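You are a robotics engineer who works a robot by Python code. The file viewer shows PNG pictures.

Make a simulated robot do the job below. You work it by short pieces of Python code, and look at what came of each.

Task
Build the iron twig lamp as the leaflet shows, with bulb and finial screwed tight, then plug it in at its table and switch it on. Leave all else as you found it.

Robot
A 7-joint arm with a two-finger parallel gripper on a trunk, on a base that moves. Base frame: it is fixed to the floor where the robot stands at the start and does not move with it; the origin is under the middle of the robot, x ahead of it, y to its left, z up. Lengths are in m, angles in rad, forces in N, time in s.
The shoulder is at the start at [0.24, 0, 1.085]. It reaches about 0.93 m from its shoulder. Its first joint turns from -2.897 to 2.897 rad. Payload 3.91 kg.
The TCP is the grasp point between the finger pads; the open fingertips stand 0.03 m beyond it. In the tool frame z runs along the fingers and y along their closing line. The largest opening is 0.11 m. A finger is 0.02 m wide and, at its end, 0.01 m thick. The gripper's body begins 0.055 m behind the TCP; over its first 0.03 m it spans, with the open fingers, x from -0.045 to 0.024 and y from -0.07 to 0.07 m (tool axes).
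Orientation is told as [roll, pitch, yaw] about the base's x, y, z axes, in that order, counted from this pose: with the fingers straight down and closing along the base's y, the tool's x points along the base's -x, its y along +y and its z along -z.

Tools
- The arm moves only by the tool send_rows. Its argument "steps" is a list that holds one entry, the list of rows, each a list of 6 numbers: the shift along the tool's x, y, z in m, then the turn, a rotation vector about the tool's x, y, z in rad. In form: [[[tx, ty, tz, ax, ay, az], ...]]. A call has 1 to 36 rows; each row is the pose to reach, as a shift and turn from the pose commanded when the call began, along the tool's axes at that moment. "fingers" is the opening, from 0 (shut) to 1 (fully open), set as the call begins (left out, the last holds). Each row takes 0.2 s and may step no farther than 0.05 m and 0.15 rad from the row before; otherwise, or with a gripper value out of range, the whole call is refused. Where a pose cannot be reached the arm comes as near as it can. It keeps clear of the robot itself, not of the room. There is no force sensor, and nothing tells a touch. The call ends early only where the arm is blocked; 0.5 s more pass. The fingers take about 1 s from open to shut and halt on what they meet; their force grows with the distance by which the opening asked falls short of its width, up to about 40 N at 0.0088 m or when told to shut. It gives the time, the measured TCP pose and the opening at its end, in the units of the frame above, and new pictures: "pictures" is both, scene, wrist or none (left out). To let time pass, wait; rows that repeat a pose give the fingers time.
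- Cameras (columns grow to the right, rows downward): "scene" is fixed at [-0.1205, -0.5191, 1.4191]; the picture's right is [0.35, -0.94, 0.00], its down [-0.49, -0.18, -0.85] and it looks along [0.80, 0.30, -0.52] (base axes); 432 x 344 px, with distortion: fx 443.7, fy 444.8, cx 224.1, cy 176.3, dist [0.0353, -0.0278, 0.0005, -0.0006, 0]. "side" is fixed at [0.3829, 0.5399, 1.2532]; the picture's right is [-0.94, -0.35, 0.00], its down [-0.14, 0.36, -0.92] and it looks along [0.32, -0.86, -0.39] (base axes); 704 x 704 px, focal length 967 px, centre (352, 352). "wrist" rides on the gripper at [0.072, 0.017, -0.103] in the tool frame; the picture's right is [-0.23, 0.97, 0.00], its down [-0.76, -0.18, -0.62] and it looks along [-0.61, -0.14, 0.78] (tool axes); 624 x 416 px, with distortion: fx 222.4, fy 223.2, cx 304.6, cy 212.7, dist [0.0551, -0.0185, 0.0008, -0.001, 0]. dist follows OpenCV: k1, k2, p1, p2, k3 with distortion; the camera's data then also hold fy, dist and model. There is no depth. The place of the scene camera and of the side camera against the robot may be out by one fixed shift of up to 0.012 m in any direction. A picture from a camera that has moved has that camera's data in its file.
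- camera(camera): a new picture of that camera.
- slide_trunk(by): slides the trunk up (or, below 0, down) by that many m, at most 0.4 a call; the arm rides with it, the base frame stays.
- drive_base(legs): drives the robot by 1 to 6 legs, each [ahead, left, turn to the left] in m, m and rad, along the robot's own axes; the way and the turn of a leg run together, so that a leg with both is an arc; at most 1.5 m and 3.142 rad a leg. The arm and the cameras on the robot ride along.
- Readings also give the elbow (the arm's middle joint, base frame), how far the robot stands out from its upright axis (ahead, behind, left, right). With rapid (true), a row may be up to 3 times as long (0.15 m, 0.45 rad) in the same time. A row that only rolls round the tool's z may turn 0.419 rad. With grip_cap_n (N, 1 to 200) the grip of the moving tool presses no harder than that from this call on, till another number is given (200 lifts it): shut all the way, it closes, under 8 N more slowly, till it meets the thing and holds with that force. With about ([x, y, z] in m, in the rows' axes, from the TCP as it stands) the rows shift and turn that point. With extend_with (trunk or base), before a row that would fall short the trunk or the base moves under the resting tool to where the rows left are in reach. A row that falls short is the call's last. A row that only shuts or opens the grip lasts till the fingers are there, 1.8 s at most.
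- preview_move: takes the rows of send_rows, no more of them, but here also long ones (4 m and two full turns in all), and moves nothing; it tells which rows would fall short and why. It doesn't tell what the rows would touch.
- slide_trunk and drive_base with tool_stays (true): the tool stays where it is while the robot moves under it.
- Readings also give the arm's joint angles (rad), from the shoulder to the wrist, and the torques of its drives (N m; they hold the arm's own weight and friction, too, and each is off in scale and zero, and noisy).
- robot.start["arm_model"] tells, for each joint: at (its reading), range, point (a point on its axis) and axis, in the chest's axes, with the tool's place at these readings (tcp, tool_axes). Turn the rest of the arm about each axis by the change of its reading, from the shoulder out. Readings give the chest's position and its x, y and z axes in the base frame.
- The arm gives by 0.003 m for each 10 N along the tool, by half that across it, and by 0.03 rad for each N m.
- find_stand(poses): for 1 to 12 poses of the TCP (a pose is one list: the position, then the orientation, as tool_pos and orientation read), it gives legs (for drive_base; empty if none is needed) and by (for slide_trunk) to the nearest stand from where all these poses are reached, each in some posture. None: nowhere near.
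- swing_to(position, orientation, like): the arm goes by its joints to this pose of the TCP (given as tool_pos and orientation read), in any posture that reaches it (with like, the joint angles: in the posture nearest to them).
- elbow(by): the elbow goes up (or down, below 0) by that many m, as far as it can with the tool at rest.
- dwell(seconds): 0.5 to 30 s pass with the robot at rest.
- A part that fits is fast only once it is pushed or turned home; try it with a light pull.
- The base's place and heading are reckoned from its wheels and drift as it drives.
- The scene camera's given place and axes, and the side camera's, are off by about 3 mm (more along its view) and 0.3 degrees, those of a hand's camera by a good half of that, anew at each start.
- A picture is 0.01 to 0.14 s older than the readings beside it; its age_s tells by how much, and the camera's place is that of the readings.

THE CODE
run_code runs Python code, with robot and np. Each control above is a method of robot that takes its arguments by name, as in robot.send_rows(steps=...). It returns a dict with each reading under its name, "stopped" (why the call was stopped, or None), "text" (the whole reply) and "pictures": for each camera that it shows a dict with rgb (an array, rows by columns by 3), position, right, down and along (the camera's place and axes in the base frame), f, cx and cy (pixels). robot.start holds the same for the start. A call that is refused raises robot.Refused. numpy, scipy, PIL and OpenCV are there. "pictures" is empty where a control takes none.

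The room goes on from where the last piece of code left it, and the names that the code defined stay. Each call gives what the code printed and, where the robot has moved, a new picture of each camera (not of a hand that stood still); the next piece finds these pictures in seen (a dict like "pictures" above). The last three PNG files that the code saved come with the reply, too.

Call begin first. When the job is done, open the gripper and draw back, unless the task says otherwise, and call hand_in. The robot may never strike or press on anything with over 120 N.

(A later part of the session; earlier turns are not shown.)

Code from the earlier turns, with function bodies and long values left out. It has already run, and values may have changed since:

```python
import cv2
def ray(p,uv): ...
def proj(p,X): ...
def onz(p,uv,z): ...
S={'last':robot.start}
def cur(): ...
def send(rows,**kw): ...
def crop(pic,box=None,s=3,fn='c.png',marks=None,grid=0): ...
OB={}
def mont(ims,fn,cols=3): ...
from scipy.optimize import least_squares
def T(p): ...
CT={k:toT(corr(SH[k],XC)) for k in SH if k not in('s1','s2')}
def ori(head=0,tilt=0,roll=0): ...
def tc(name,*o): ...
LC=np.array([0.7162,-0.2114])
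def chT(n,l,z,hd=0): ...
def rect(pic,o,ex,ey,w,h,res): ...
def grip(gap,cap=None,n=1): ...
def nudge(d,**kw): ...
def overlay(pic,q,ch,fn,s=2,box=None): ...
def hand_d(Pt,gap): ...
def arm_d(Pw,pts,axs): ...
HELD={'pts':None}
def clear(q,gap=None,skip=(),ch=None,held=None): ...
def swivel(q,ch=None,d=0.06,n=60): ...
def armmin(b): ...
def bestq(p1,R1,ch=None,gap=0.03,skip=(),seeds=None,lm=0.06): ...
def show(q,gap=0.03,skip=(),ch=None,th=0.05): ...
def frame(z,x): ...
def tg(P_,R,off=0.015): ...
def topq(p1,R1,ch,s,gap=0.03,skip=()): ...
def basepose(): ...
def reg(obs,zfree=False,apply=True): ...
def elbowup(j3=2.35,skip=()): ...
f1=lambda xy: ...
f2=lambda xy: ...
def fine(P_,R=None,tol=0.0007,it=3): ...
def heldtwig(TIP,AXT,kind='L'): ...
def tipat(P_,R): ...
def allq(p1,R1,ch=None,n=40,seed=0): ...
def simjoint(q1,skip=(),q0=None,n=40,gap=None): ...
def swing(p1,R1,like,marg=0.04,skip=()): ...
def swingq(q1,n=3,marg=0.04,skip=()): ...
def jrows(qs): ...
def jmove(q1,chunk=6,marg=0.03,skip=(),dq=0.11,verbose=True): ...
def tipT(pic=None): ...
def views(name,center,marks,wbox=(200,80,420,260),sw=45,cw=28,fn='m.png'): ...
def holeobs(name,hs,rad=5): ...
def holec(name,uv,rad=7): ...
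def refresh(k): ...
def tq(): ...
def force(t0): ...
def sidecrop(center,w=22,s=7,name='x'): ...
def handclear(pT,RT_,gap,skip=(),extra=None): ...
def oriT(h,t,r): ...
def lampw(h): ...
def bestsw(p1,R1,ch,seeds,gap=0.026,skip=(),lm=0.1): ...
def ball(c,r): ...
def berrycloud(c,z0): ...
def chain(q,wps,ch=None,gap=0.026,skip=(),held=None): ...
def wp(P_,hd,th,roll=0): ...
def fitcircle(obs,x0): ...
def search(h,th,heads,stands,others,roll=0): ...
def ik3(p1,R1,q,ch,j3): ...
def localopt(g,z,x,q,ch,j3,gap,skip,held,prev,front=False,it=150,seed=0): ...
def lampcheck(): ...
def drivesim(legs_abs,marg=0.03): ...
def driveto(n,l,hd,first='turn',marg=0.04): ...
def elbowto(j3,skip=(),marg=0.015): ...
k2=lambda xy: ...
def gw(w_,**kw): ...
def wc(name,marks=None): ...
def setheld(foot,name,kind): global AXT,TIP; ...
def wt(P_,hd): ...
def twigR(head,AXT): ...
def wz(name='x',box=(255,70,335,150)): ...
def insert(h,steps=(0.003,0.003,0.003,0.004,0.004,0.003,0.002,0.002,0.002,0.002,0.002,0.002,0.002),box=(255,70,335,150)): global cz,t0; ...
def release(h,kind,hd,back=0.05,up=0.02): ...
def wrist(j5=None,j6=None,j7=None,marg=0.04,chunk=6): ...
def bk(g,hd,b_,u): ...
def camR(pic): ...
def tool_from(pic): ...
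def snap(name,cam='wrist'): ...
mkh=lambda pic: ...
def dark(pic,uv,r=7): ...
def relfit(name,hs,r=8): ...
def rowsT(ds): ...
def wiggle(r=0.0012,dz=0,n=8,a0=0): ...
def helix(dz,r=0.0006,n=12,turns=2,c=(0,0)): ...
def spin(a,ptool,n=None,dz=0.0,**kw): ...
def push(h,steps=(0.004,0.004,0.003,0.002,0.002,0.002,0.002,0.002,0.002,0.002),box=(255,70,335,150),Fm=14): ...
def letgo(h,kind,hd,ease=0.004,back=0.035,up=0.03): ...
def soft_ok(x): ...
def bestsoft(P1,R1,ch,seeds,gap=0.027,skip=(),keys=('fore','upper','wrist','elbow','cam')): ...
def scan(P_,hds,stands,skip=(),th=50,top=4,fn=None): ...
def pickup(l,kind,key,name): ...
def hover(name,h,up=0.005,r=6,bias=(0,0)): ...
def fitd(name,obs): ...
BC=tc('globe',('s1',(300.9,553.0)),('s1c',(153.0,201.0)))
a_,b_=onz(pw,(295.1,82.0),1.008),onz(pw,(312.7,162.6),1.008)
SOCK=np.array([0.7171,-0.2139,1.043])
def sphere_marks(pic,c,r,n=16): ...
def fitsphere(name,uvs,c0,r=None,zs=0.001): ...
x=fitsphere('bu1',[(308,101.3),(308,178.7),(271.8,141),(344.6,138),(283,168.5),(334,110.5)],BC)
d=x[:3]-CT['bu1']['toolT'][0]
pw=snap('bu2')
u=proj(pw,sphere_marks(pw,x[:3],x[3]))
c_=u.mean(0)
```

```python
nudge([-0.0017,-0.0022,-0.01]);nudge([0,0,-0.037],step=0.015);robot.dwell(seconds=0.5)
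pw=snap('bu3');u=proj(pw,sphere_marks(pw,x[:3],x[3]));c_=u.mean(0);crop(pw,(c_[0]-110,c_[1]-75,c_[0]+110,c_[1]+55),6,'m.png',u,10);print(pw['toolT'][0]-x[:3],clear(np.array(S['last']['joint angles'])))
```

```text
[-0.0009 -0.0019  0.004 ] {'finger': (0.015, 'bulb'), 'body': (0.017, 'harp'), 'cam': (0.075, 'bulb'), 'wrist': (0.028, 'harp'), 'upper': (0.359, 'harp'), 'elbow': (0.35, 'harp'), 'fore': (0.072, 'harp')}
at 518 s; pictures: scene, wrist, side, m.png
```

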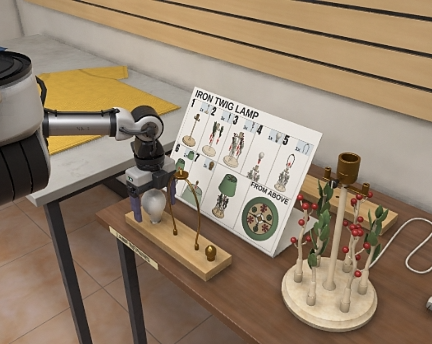

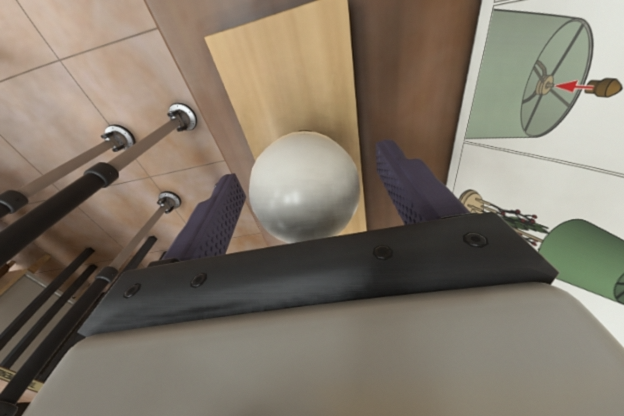

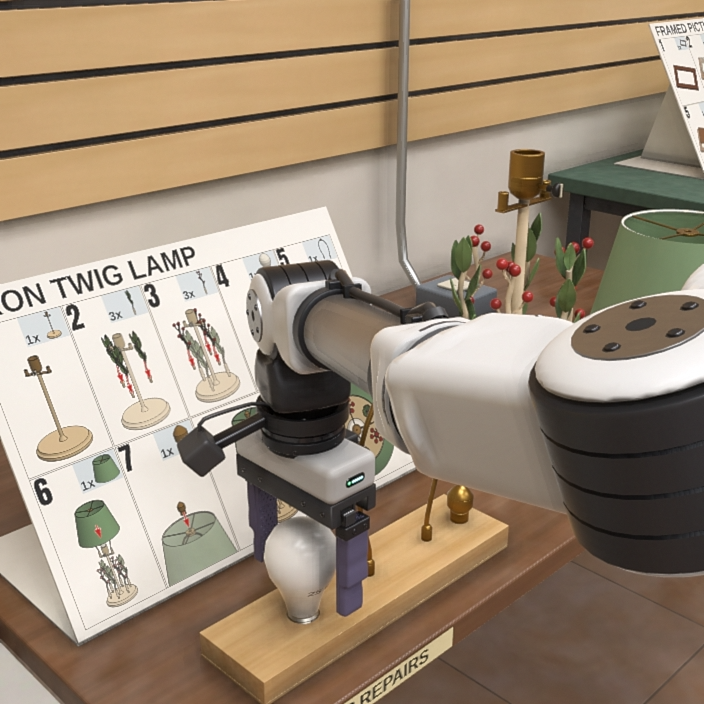

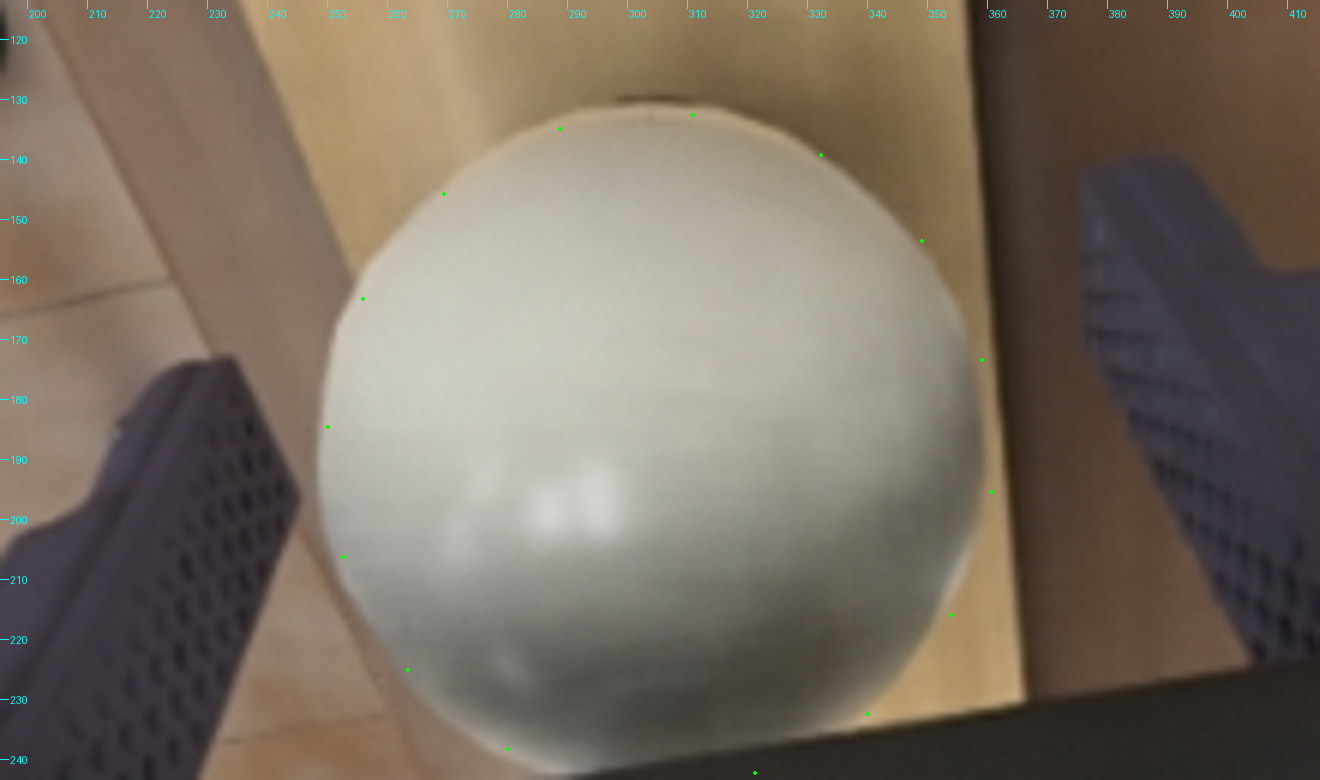

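```python
x3=fitsphere('bu3',[(304,130.4),(248.4,192),(359.5,192),(256,159),(350,155),(264,228),(345,227)],x[:3],r=0.0303,zs=0.001)
d=x3[:3]-CT['bu3']['toolT'][0];print(d)
nudge([d[0],d[1],0]);robot.dwell(seconds=0.5)
r=grip(0.066);r=grip(0,cap=5);print(r['finger_gap']);r=grip(0,cap=12,n=3);print(r['finger_gap'])
pw=snap('bu4');crop(pw,(200,110,420,250),5,'m.png',None,10)
```

```text
sphere [0.6014 0.2186 0.7992 0.0304] [ 0.9 -0.5 -0.9 -0.5  0.1  0.8  0.6  0.6  0.4]
[ 0.0003  0.0029 -0.0034]
0.0592
0.0587
at 522 s; pictures: scene, wrist, side, m.png
```

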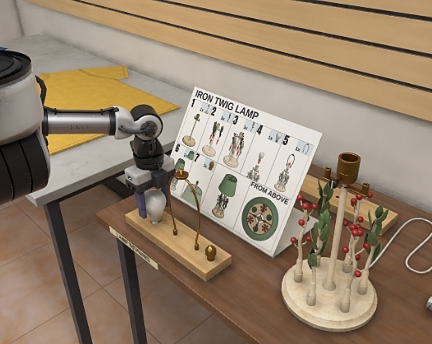

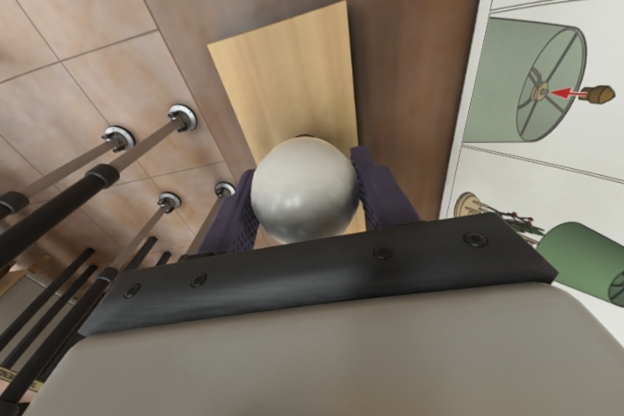

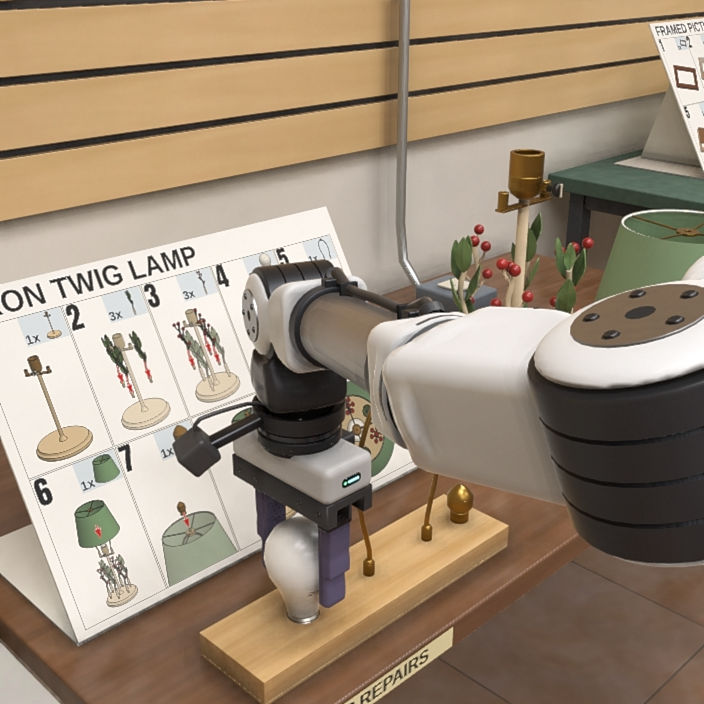

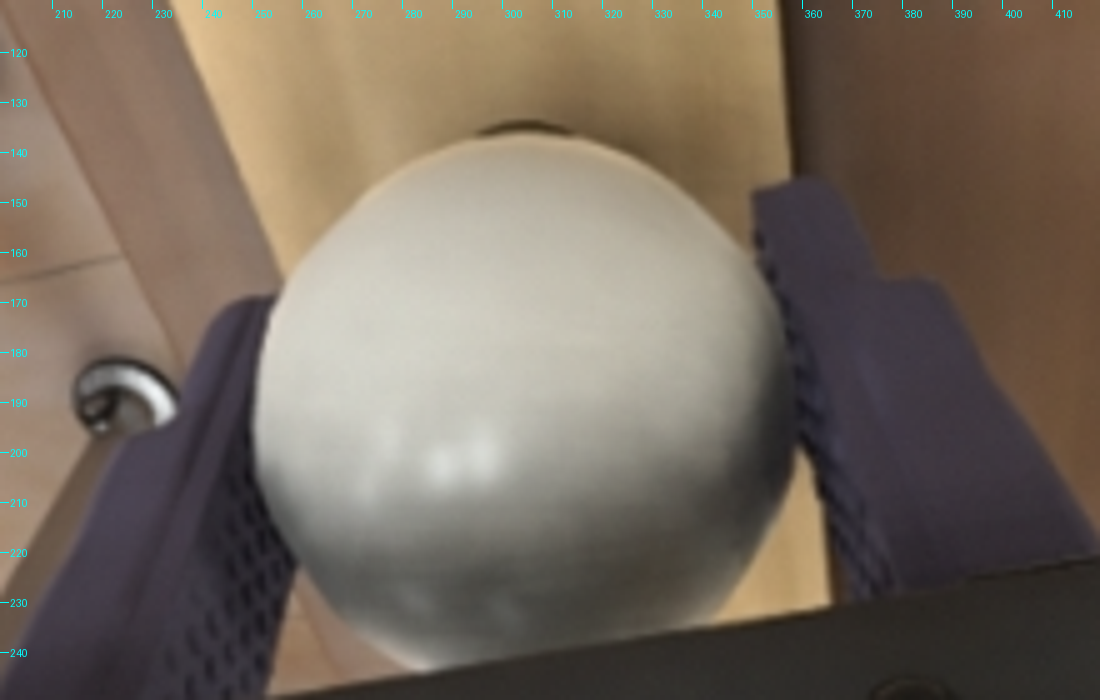

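```python
x4=fitsphere('bu4',[(305,135.7),(250.5,195),(358.3,192),(258,166),(349,161),(266,231),(346,227)],x3[:3],r=0.0303,zs=0.002)
p,R=CT['bu4']['toolT'];GB=R.T@(x4[:3]-p);print('globe in tool',GB)
OB.pop('bulb');t0=tq()
for dz in(0.005,0.01,0.025):
    nudge([0,0,dz],step=0.006);print(force(t0)[0],S['last']['finger_gap'])
robot.dwell(seconds=0.5)
ps=snap('s2','side');pc=snap('s2c','scene');snap('bu5')
mont([crop(ps,(250,470,360,640),5,None,None,10),crop(pc,(125,175,185,240),12,None,None,10)],'m.png',2)
```

```text
sphere [0.6025 0.2173 0.7985 0.0303] [ 2.2 -0.2 -0.8 -2.  -0.6  1.1  0.1 -0.3 -0.2]
globe in tool [-0.0006 -0.0003  0.0051]
[ 0.8  0.1 -1.4] 0.0587
[ 0.9 -0.2 -0.8] 0.0587
[ 0.2 -0.4 -0.3] 0.0587
at 526 s; pictures: scene, wrist, side, m.png
```

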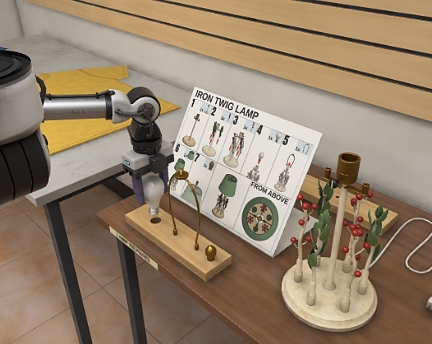

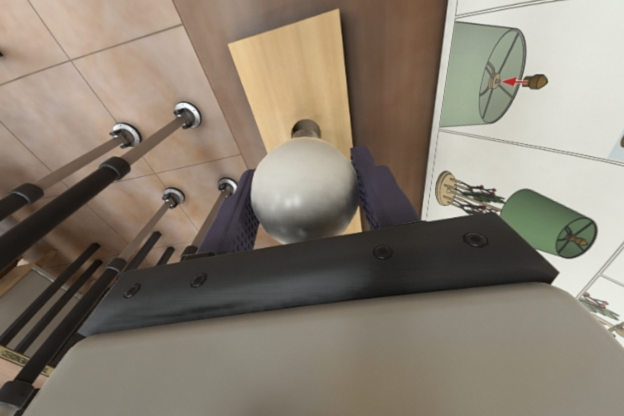

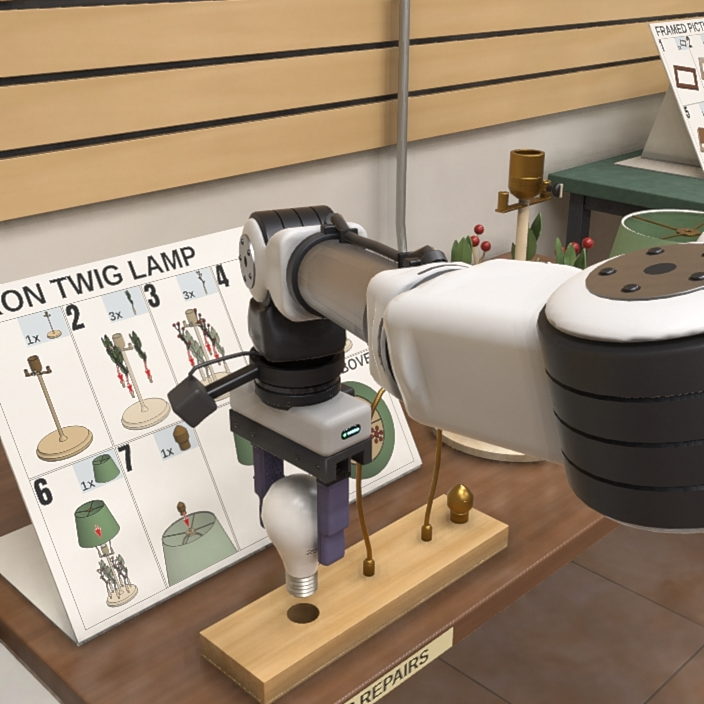

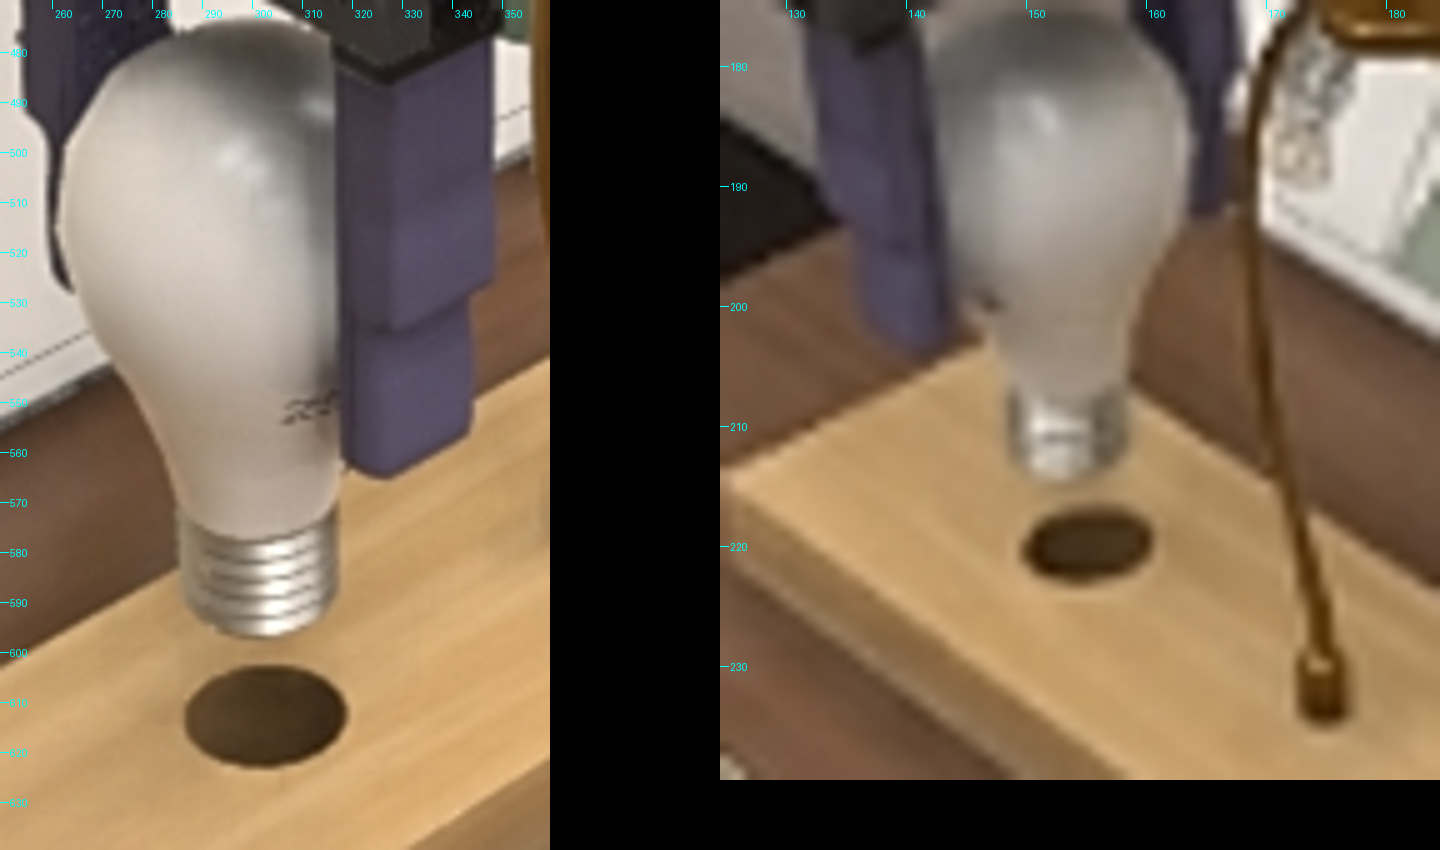

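```python
HELD['pts']=np.vstack([ball((0,0,0.005),0.0305),np.array([[0.0135*np.cos(a),0.0135*np.sin(a),z] for a in np.linspace(0,6.28,12) for z in np.arange(0.04,0.087,0.005)])])
gw((np.array([0.602,0.225,1.06]),ori(-90,0,0)),marg=0.015)
gw((np.array([0.66,0.0,1.16]),ori(-45,0,0)),marg=0.03)
gw((np.r_[SOCK[:2],1.16],ori(0,0,0)),marg=0.02)
gw((np.r_[SOCK[:2],1.14],ori(80,0,0)),marg=0.008);robot.dwell(seconds=0.5)
def two(name,center,sw=30,cw=16,marks=None,fn='m.png',wbox=None):
    ims=[]
    for cam,w_,sf in(('side',sw,'s'),('scene',cw,'c')):
        p_=snap(name+sf,cam);u=np.round(proj(p_,center));ims.append(crop(p_,(u[0]-w_,u[1]-w_,u[0]+w_,u[1]+w_),660/(2*w_),None,None if marks is None else proj(p_,marks),10))
    pw=snap(name)
    if wbox is not None: ims.append(crop(pw,wbox,660/(wbox[2]-wbox[0]),None,None if marks is None else proj(pw,marks),10))
    mont(ims,fn,len(ims))
two('bs1',SOCK+[0,0,0.01],32,18,wbox=(265,100,345,180));print(CT['bs1']['toolT'])
```

```text
[0.603 0.226 1.059] [-1.557, 1.677, 1.375, 1.955, -1.744, -1.709, 1.168] {}
[0.661 0.001 1.162] [-1.08, 1.96, 1.299, 1.887, -2.032, -1.688, -0.089] {}
[ 0.719 -0.214  1.16 ] [-0.459, 1.958, 1.436, 1.553, -1.962, -1.695, -1.138] {'held': (0.031, 'lamp')}
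[ 0.717 -0.215  1.141] [-0.459, 1.965, 1.489, 1.578, -1.969, -1.648, -2.534] {'held': (0.011, 'lamp')}
(array([ 0.7167, -0.2155,  1.1397]), array([[-0.1756, -0.9845, -0.0044],
       [-0.9845,  0.1756,  0.0019],
       [-0.0011,  0.0046, -1.    ]]))
at 535 s; pictures: scene, wrist, side, m.png
```

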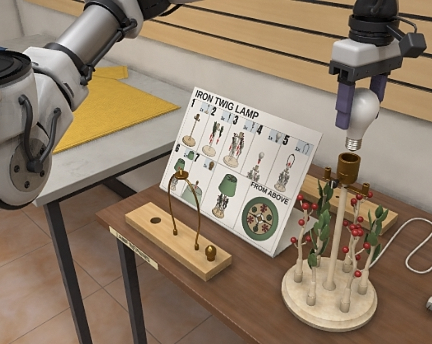

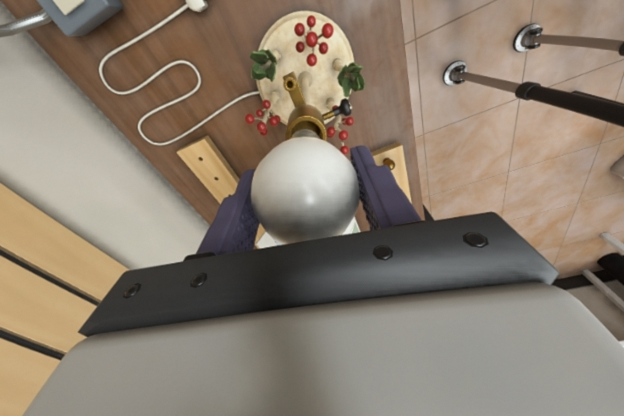

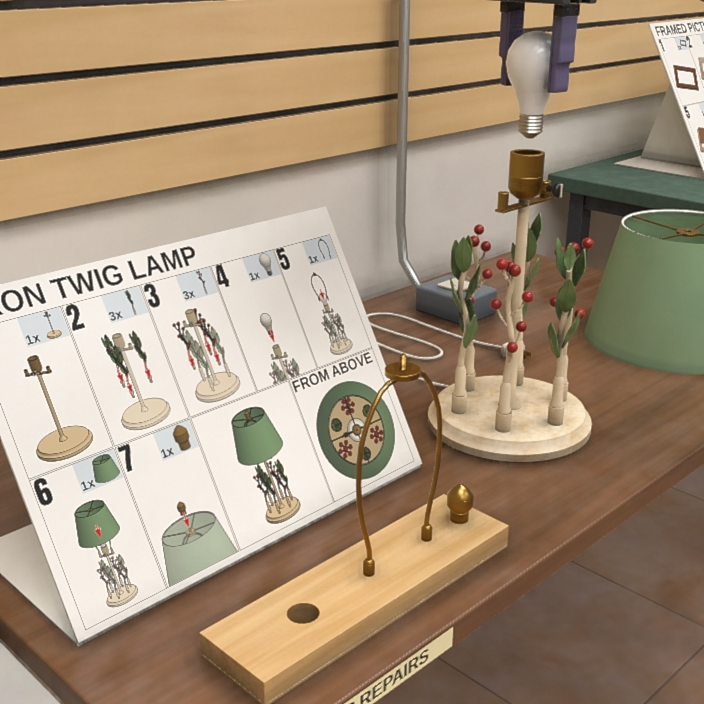

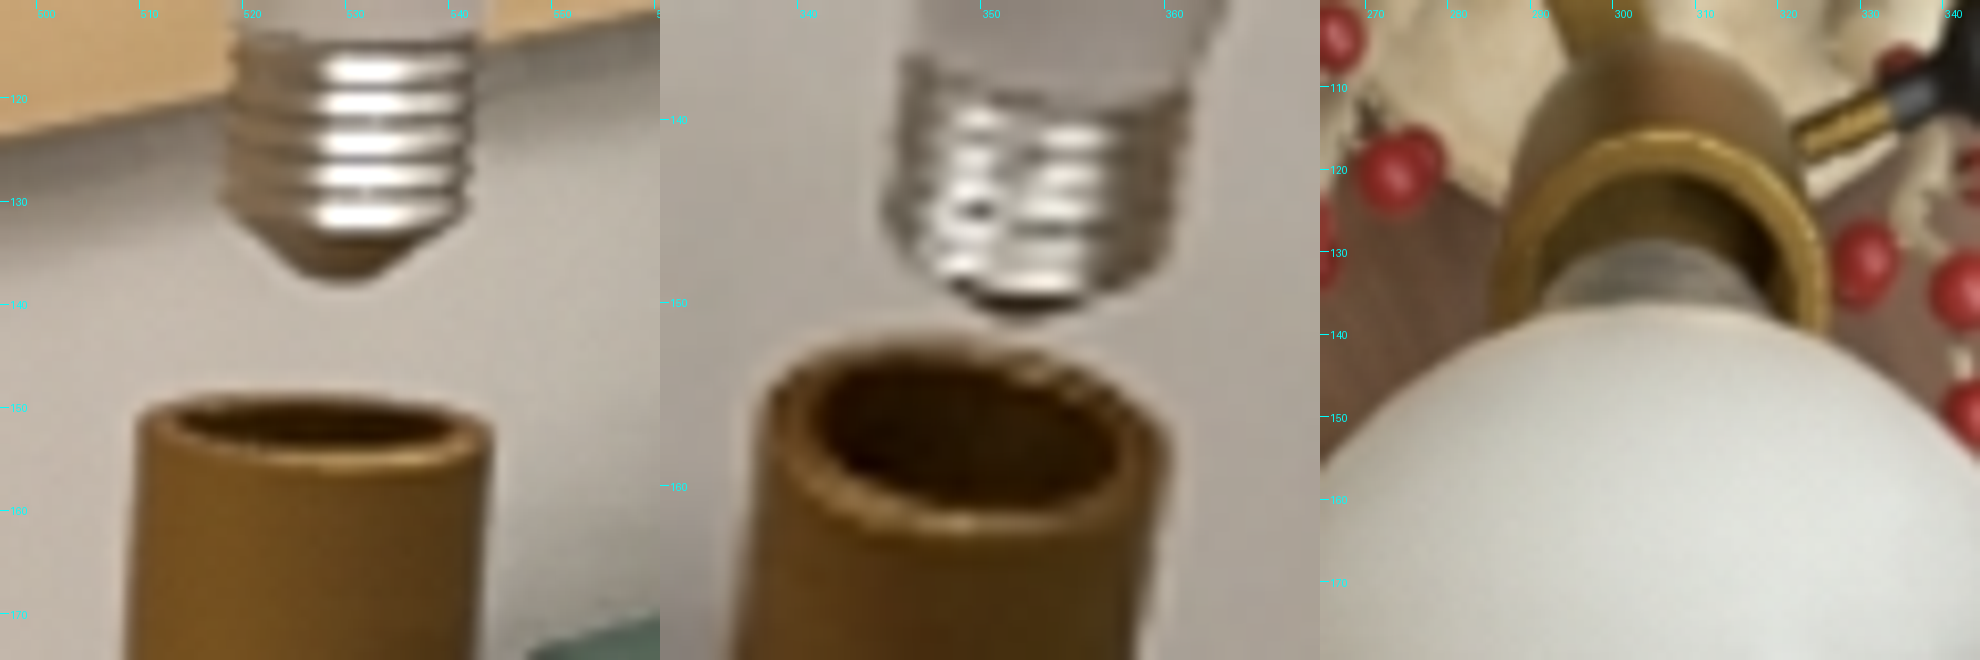

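```python
def relx(pics,ref,uvref,uvobj,dz):
    """horizontal offset of an object against a reference point, from pixel differences in several pictures; returns (dn,dl,dz)"""
    ref=np.array(ref,float)
    f=lambda d:np.r_[np.ravel([(proj(CT[k],ref+d)-proj(CT[k],ref))-(np.array(b)-np.array(a)) for k,a,b in zip(pics,uvref,uvobj)])*np.tile([1/0.3,1/1.0],len(pics)),(d[2]-dz)/0.01]
    s=least_squares(f,np.array([0,0,dz]),x_scale=0.001);print('offset mm',np.round(s.x*1000,1),np.round(s.fun,1));return s.x
e=relx(['bs1s','bs1c'],SOCK,[(527.0,152.0),(349.2,157.0)],[(529.95,129.5),(352.6,145.0)],0.02)
nudge([-e[0],-e[1],-0.008]);robot.dwell(seconds=0.5)
two('bs2',SOCK+[0,0,0.01],32,18,wbox=(265,100,345,180));print(CT['bs2']['toolT'])
```

```text
offset mm [ 0.  -2.6 23.5] [-0.  -0.  -0.   0.1  0.3]
(array([ 0.7169, -0.2129,  1.1318]), array([[-0.1757, -0.9844, -0.0036],
       [-0.9844,  0.1757,  0.004 ],
       [-0.0033,  0.0042, -1.    ]]))
at 536 s; pictures: scene, wrist, side, m.png
```

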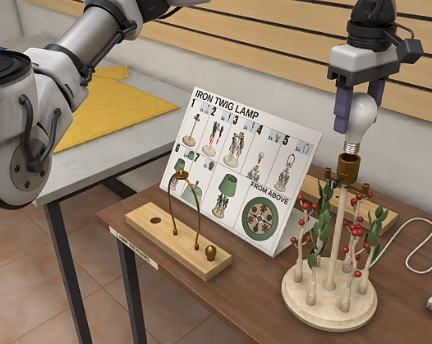

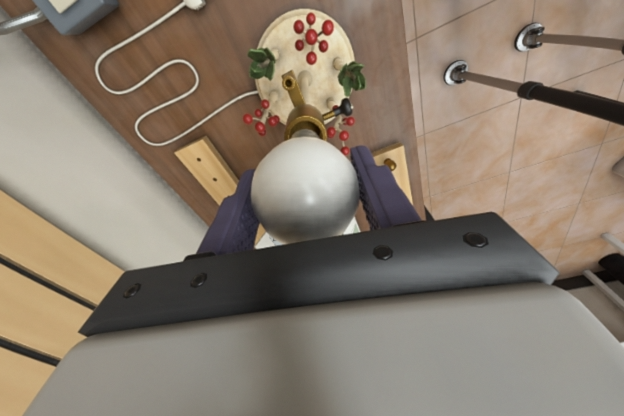

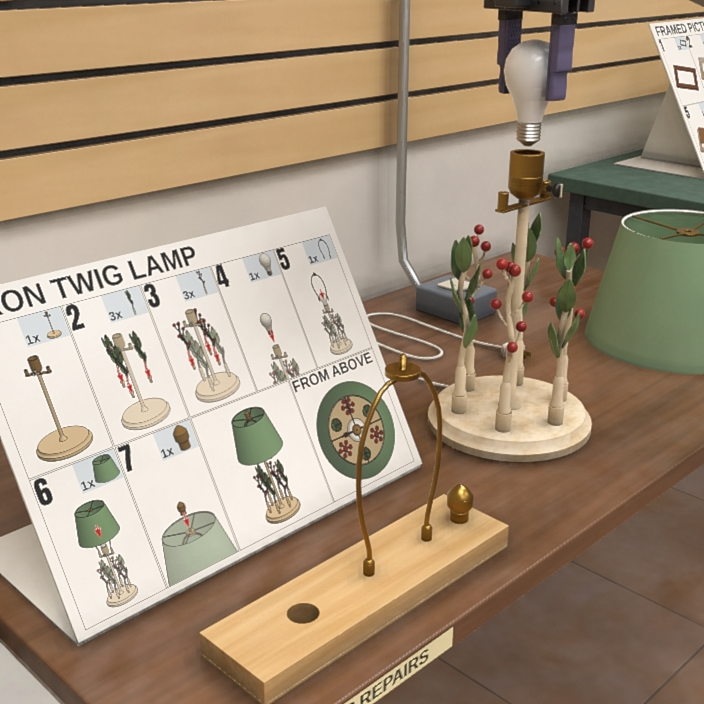

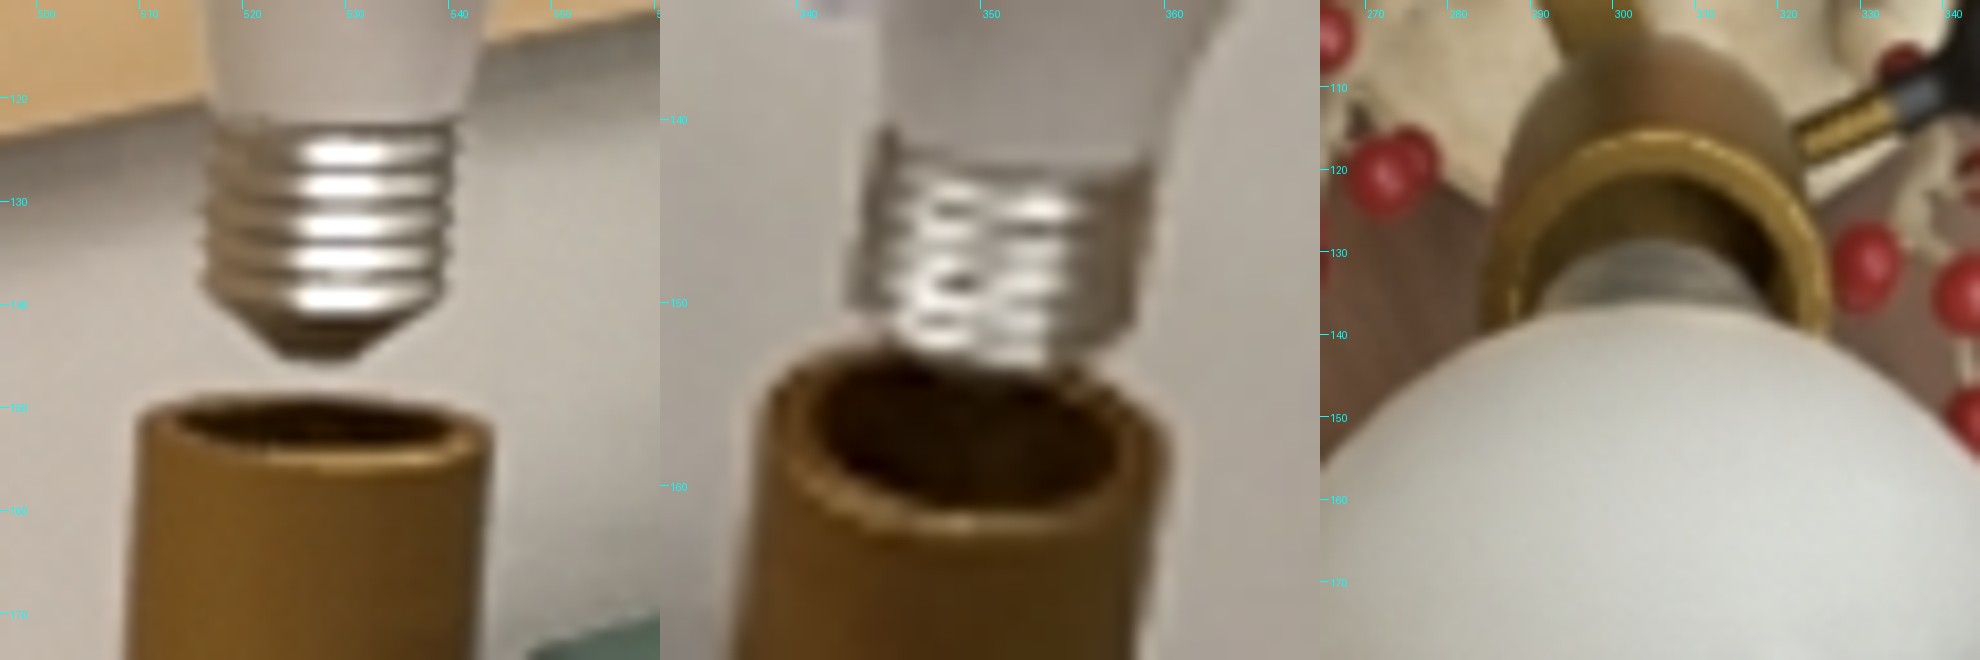

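```python
sc_=lambda nm='x':crop(snap(nm,'side'),(495,85,560,175),4,None)
nudge([0,0,-0.006],step=0.003);t0=tq();ims=[sc_()];cz=0
for dz in (0.006,0.003,0.003,0.002,0.002,0.002,0.002,0.002,0.002,0.002,0.002):
    nudge([0,0,-dz],step=0.003);cz+=dz;F,Mo=force(t0);print(round(cz,4),T(cur()[0]),F,Mo);ims.append(sc_())
    if F[2]>4.5 or np.hypot(*F[:2])>7:break
mont(ims,'m.png',6)
```

```text
0.006 [ 0.7186 -0.2129  1.1186] [ 1.5 -1.2 -0.4] [ 0.37  0.29 -0.1 ]
0.009 [ 0.7161 -0.2132  1.1181] [-0.2 -0.8 -0.2] [ 0.28  0.03 -0.  ]
0.012 [ 0.717  -0.2128  1.1147] [ 0.6 -0.3  0.1] [ 0.2   0.19 -0.08]
0.014 [ 0.7175 -0.2138  1.1125] [ 0.6 -0.5 -0.2] [ 0.22  0.18 -0.06]
0.016 [ 0.7182 -0.2127  1.1094] [ 1.2 -0.5 -0. ] [ 0.24  0.26 -0.06]
0.018 [ 0.7174 -0.2113  1.1073] [ 1.  -0.4  0.1] [0.4  0.22 0.04]
0.02 [ 0.7174 -0.2113  1.1073] [2.3 1.8 4.6] [ 0.03  0.17 -0.06]
at 541 s; pictures: scene, wrist, side, m.png
```

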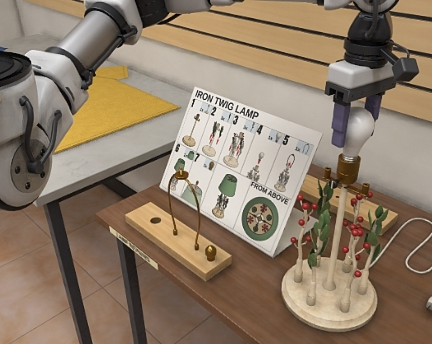

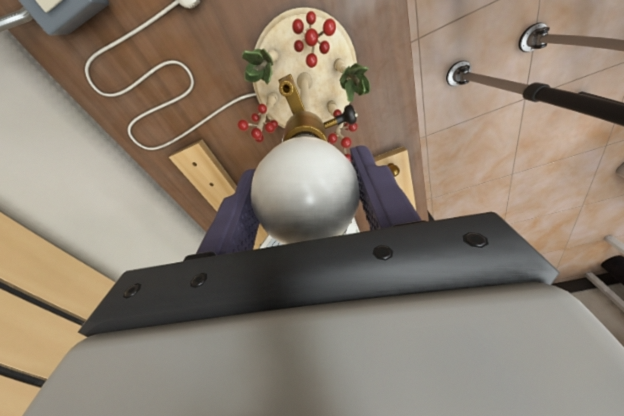

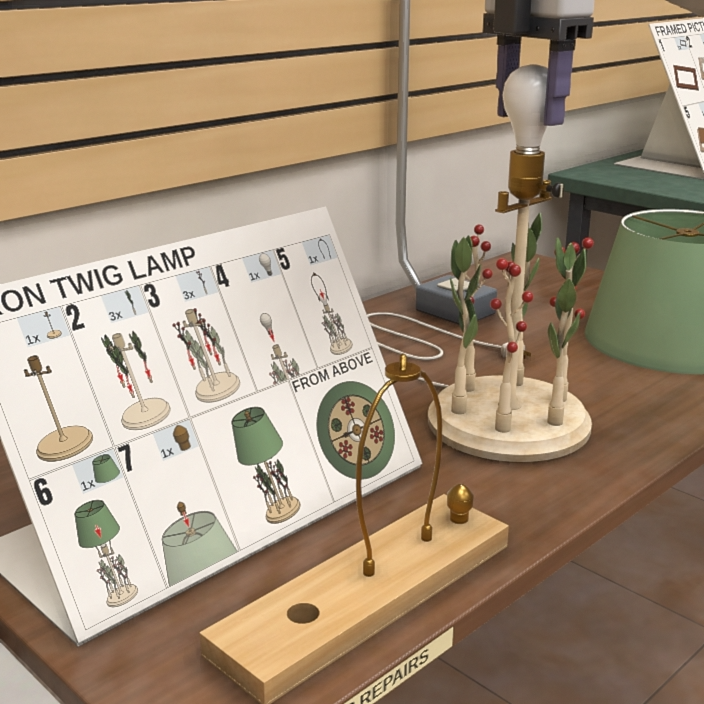

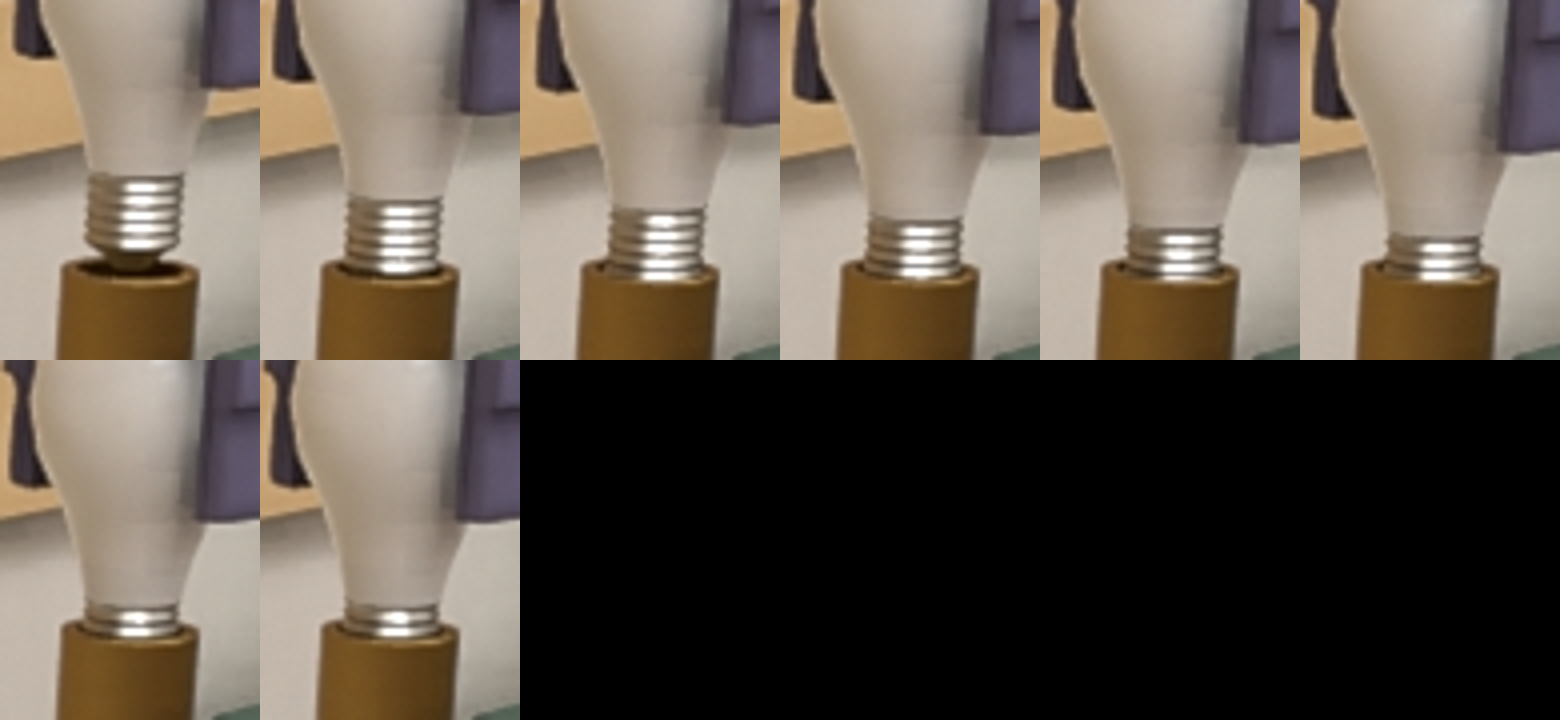

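```python
def roll(a,dz=0.0,step=0.2,**kw):
    n=max(1,int(np.ceil(abs(a)/step)));return send([[0.,0.,float(dz*(i+1)/n),0.,0.,float(a*(i+1)/n)] for i in range(n)],**kw)
REFS=snap('lampref','side')['rgb']
def lampshift(b_=(440,225,600,430)):
    g=lambda im,b:cv2.cvtColor(im[b[1]:b[3],b[0]:b[2]],cv2.COLOR_RGB2GRAY).astype('f4');im=CT['x']['rgb'];out=[]
    for b in((448,232,495,290),(555,232,598,290),(494,186,512,214),(546,180,566,200)):
        m=cv2.matchTemplate(g(im,(b[0]-6,b[1]-6,b[2]+6,b[3]+6)),g(REFS,b),cv2.TM_CCOEFF_NORMED);y,x_=np.unravel_index(m.argmax(),m.shape)
        dx=0 if x_ in(0,12) else 0.5*(m[y,x_-1]-m[y,x_+1])/(m[y,x_-1]-2*m[y,x_]+m[y,x_+1]);out.append(round(float(x_-6+dx),1))
    return out
TOT=0
def screw(n,a=0.5,pitch=0.0036,tmax=0.25,box=(495,85,560,175),Ft=4):
    global TOT
    ims=[];t7=[]
    for i in range(n):
        q=S['last']['joint angles']
        if q[6]+a>2.75: print('wrist at its end');break
        F=force(t0)[0];dz=pitch*a/(2*np.pi)+float(np.clip((Ft-F[2])*0.00015,-0.0006,0.0004))
        r=roll(a,dz);TOT+=a;F,Mo=force(t0);ims.append(crop(snap('x','side'),box,4,None));ls=lampshift()
        print(round(TOT,2),'j7',r['joint angles'][6],'z',round(T(r['tool_pos'])[2],4),'F',F,'t7',round(tq()[6]-t0[6],3),'gap',r['finger_gap'],'lamp',ls)
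        if r['stopped'] or abs(tq()[6]-t0[6])>tmax or max(map(abs,ls[:2]))>1.5: print('stop');break
    mont(ims,'m.png',6)
print(t0);screw(10)
```

```text
[ 0.43 15.73 -8.33 -2.71  0.05 -0.1   0.02]
0.5 j7 -2.066 z 1.107 F [3.8 1.6 2.9] t7 0.03 gap 0.0587 lamp [0.0, 0.0, 0.0, -0.0]
1.0 j7 -1.576 z 1.1082 F [ 3.1 -0.   4.6] t7 0.02 gap 0.0587 lamp [-0.0, -0.0, -0.0, -0.0]
1.5 j7 -1.086 z 1.1078 F [2.8 0.4 3. ] t7 0.02 gap 0.0587 lamp [0.0, -0.0, 0.0, -0.0]
2.0 j7 -0.597 z 1.1067 F [ 6.4 -0.1  3.7] t7 -0.08 gap 0.0587 lamp [-0.0, 0.0, 0.0, -0.0]
2.5 j7 -0.105 z 1.1064 F [ 5.9 -3.5  3.8] t7 -0.02 gap 0.0587 lamp [-0.0, 0.0, 0.0, -0.0]
3.0 j7 0.401 z 1.1055 F [ 3.8 -1.5  5.5] t7 -0.01 gap 0.0587 lamp [0.0, 0.0, 0.0, -0.0]
3.5 j7 0.895 z 1.1051 F [ 3.4 -0.4  3.2] t7 0.03 gap 0.0587 lamp [-0.0, -0.0, 0.0, -0.0]
4.0 j7 1.405 z 1.1056 F [2.  0.5 4.2] t7 0.0 gap 0.0586 lamp [-0.0, -0.0, -0.0, -0.0]
4.5 j7 1.899 z 1.1052 F [ 3.3 -0.7  3.8] t7 -0.02 gap 0.0586 lamp [-0.0, -0.0, -0.0, -0.0]
5.0 j7 2.405 z 1.104 F [0.7 1.4 4.1] t7 0.01 gap 0.0586 lamp [-0.0, 0.0, 0.0, -0.0]
at 551 s; pictures: scene, wrist, side, m.png
```

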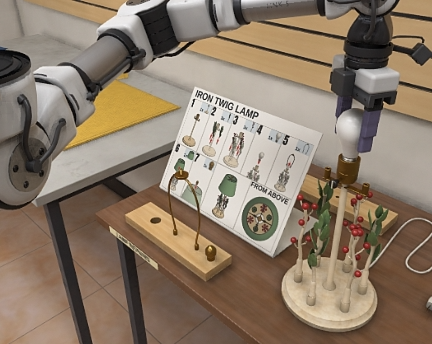

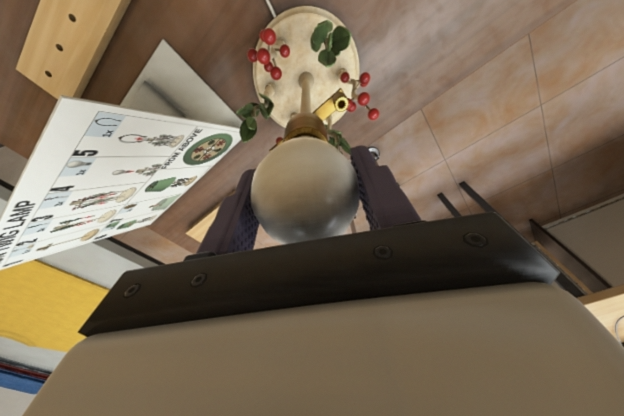

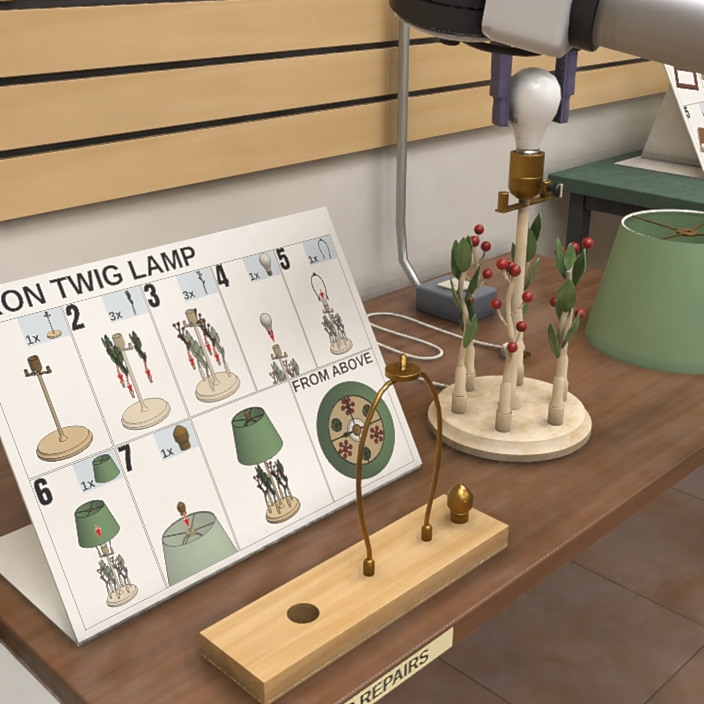

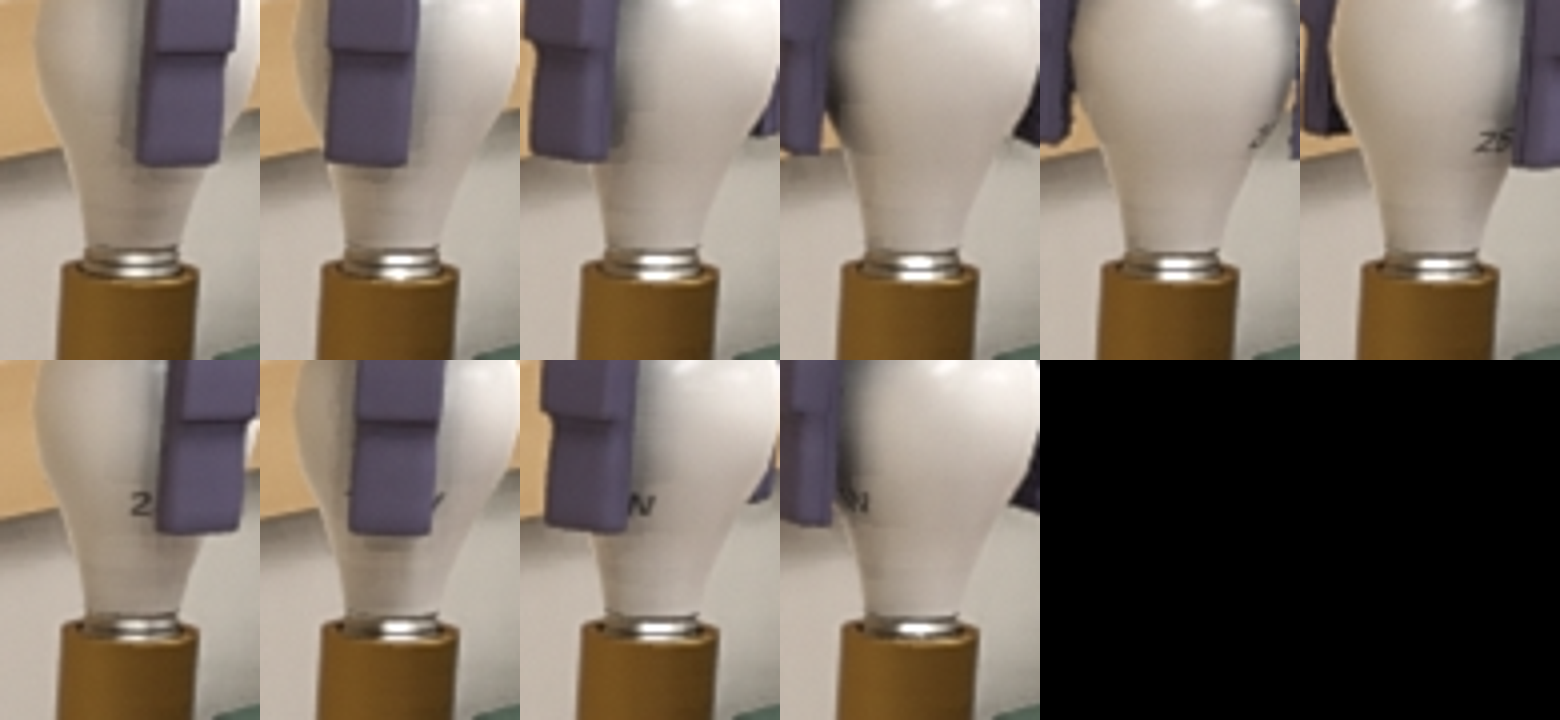

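```python
HELD['pts']=None
def regrip(opening,cap,back,ease=0.001):
    global t0
    nudge([0,0,ease]);grip(opening);roll(-back,step=0.35);robot.dwell(seconds=0.5);t0=tq()
    r=grip(0,cap=5);r=grip(0,cap=cap,n=2);print('regripped',r['finger_gap'],r['joint angles'],T(r['tool_pos']),force(t0))
regrip(0.078,12,5.0);screw(10,Ft=2.5)
```

```text
regripped 0.0587 [-0.469, 1.909, 1.517, 1.628, -1.911, -1.609, -2.557] [ 0.7175 -0.2123  1.1028] (array([ 0. , -0.6,  0.3]), array([ 0.08,  0.06, -0.04]))
5.5 j7 -2.075 z 1.1025 F [0.9 0.1 0.5] t7 -0.07 gap 0.0587 lamp [0.0, 0.0, 0.0, -0.0]
6.0 j7 -1.578 z 1.1022 F [1.1 0.  0.2] t7 -0.07 gap 0.0587 lamp [0.0, 0.0, 0.0, -0.0]
6.5 j7 -1.089 z 1.1034 F [ 1.2 -0.6  2.4] t7 -0.02 gap 0.0587 lamp [-0.0, 0.0, -0.0, -0.0]
7.0 j7 -0.593 z 1.1031 F [ 1.5 -0.4  0.4] t7 -0.07 gap 0.0587 lamp [-0.0, -0.0, -0.0, -0.0]
7.5 j7 -0.108 z 1.1019 F [ 2.4 -0.9  2.7] t7 0.0 gap 0.0587 lamp [-0.0, -0.0, -0.0, -0.0]
8.0 j7 0.403 z 1.1016 F [ 2.5 -1.1  3.2] t7 -0.02 gap 0.0587 lamp [-0.0, 0.0, 0.0, -0.0]
8.5 j7 0.895 z 1.1013 F [ 1.9 -0.4  2.4] t7 -0.03 gap 0.0587 lamp [-0.0, 0.0, 0.0, -0.0]
9.0 j7 1.398 z 1.101 F [ 3.3 -1.3  3.2] t7 -0.05 gap 0.0587 lamp [-0.0, 0.0, 0.0, -0.0]
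9.5 j7 1.887 z 1.1007 F [ 1.7 -0.4  2.7] t7 0.44 gap 0.0588 lamp [-0.0, 0.0, 0.0, -0.0]
stop
at 567 s; pictures: scene, wrist, side, m.png
```

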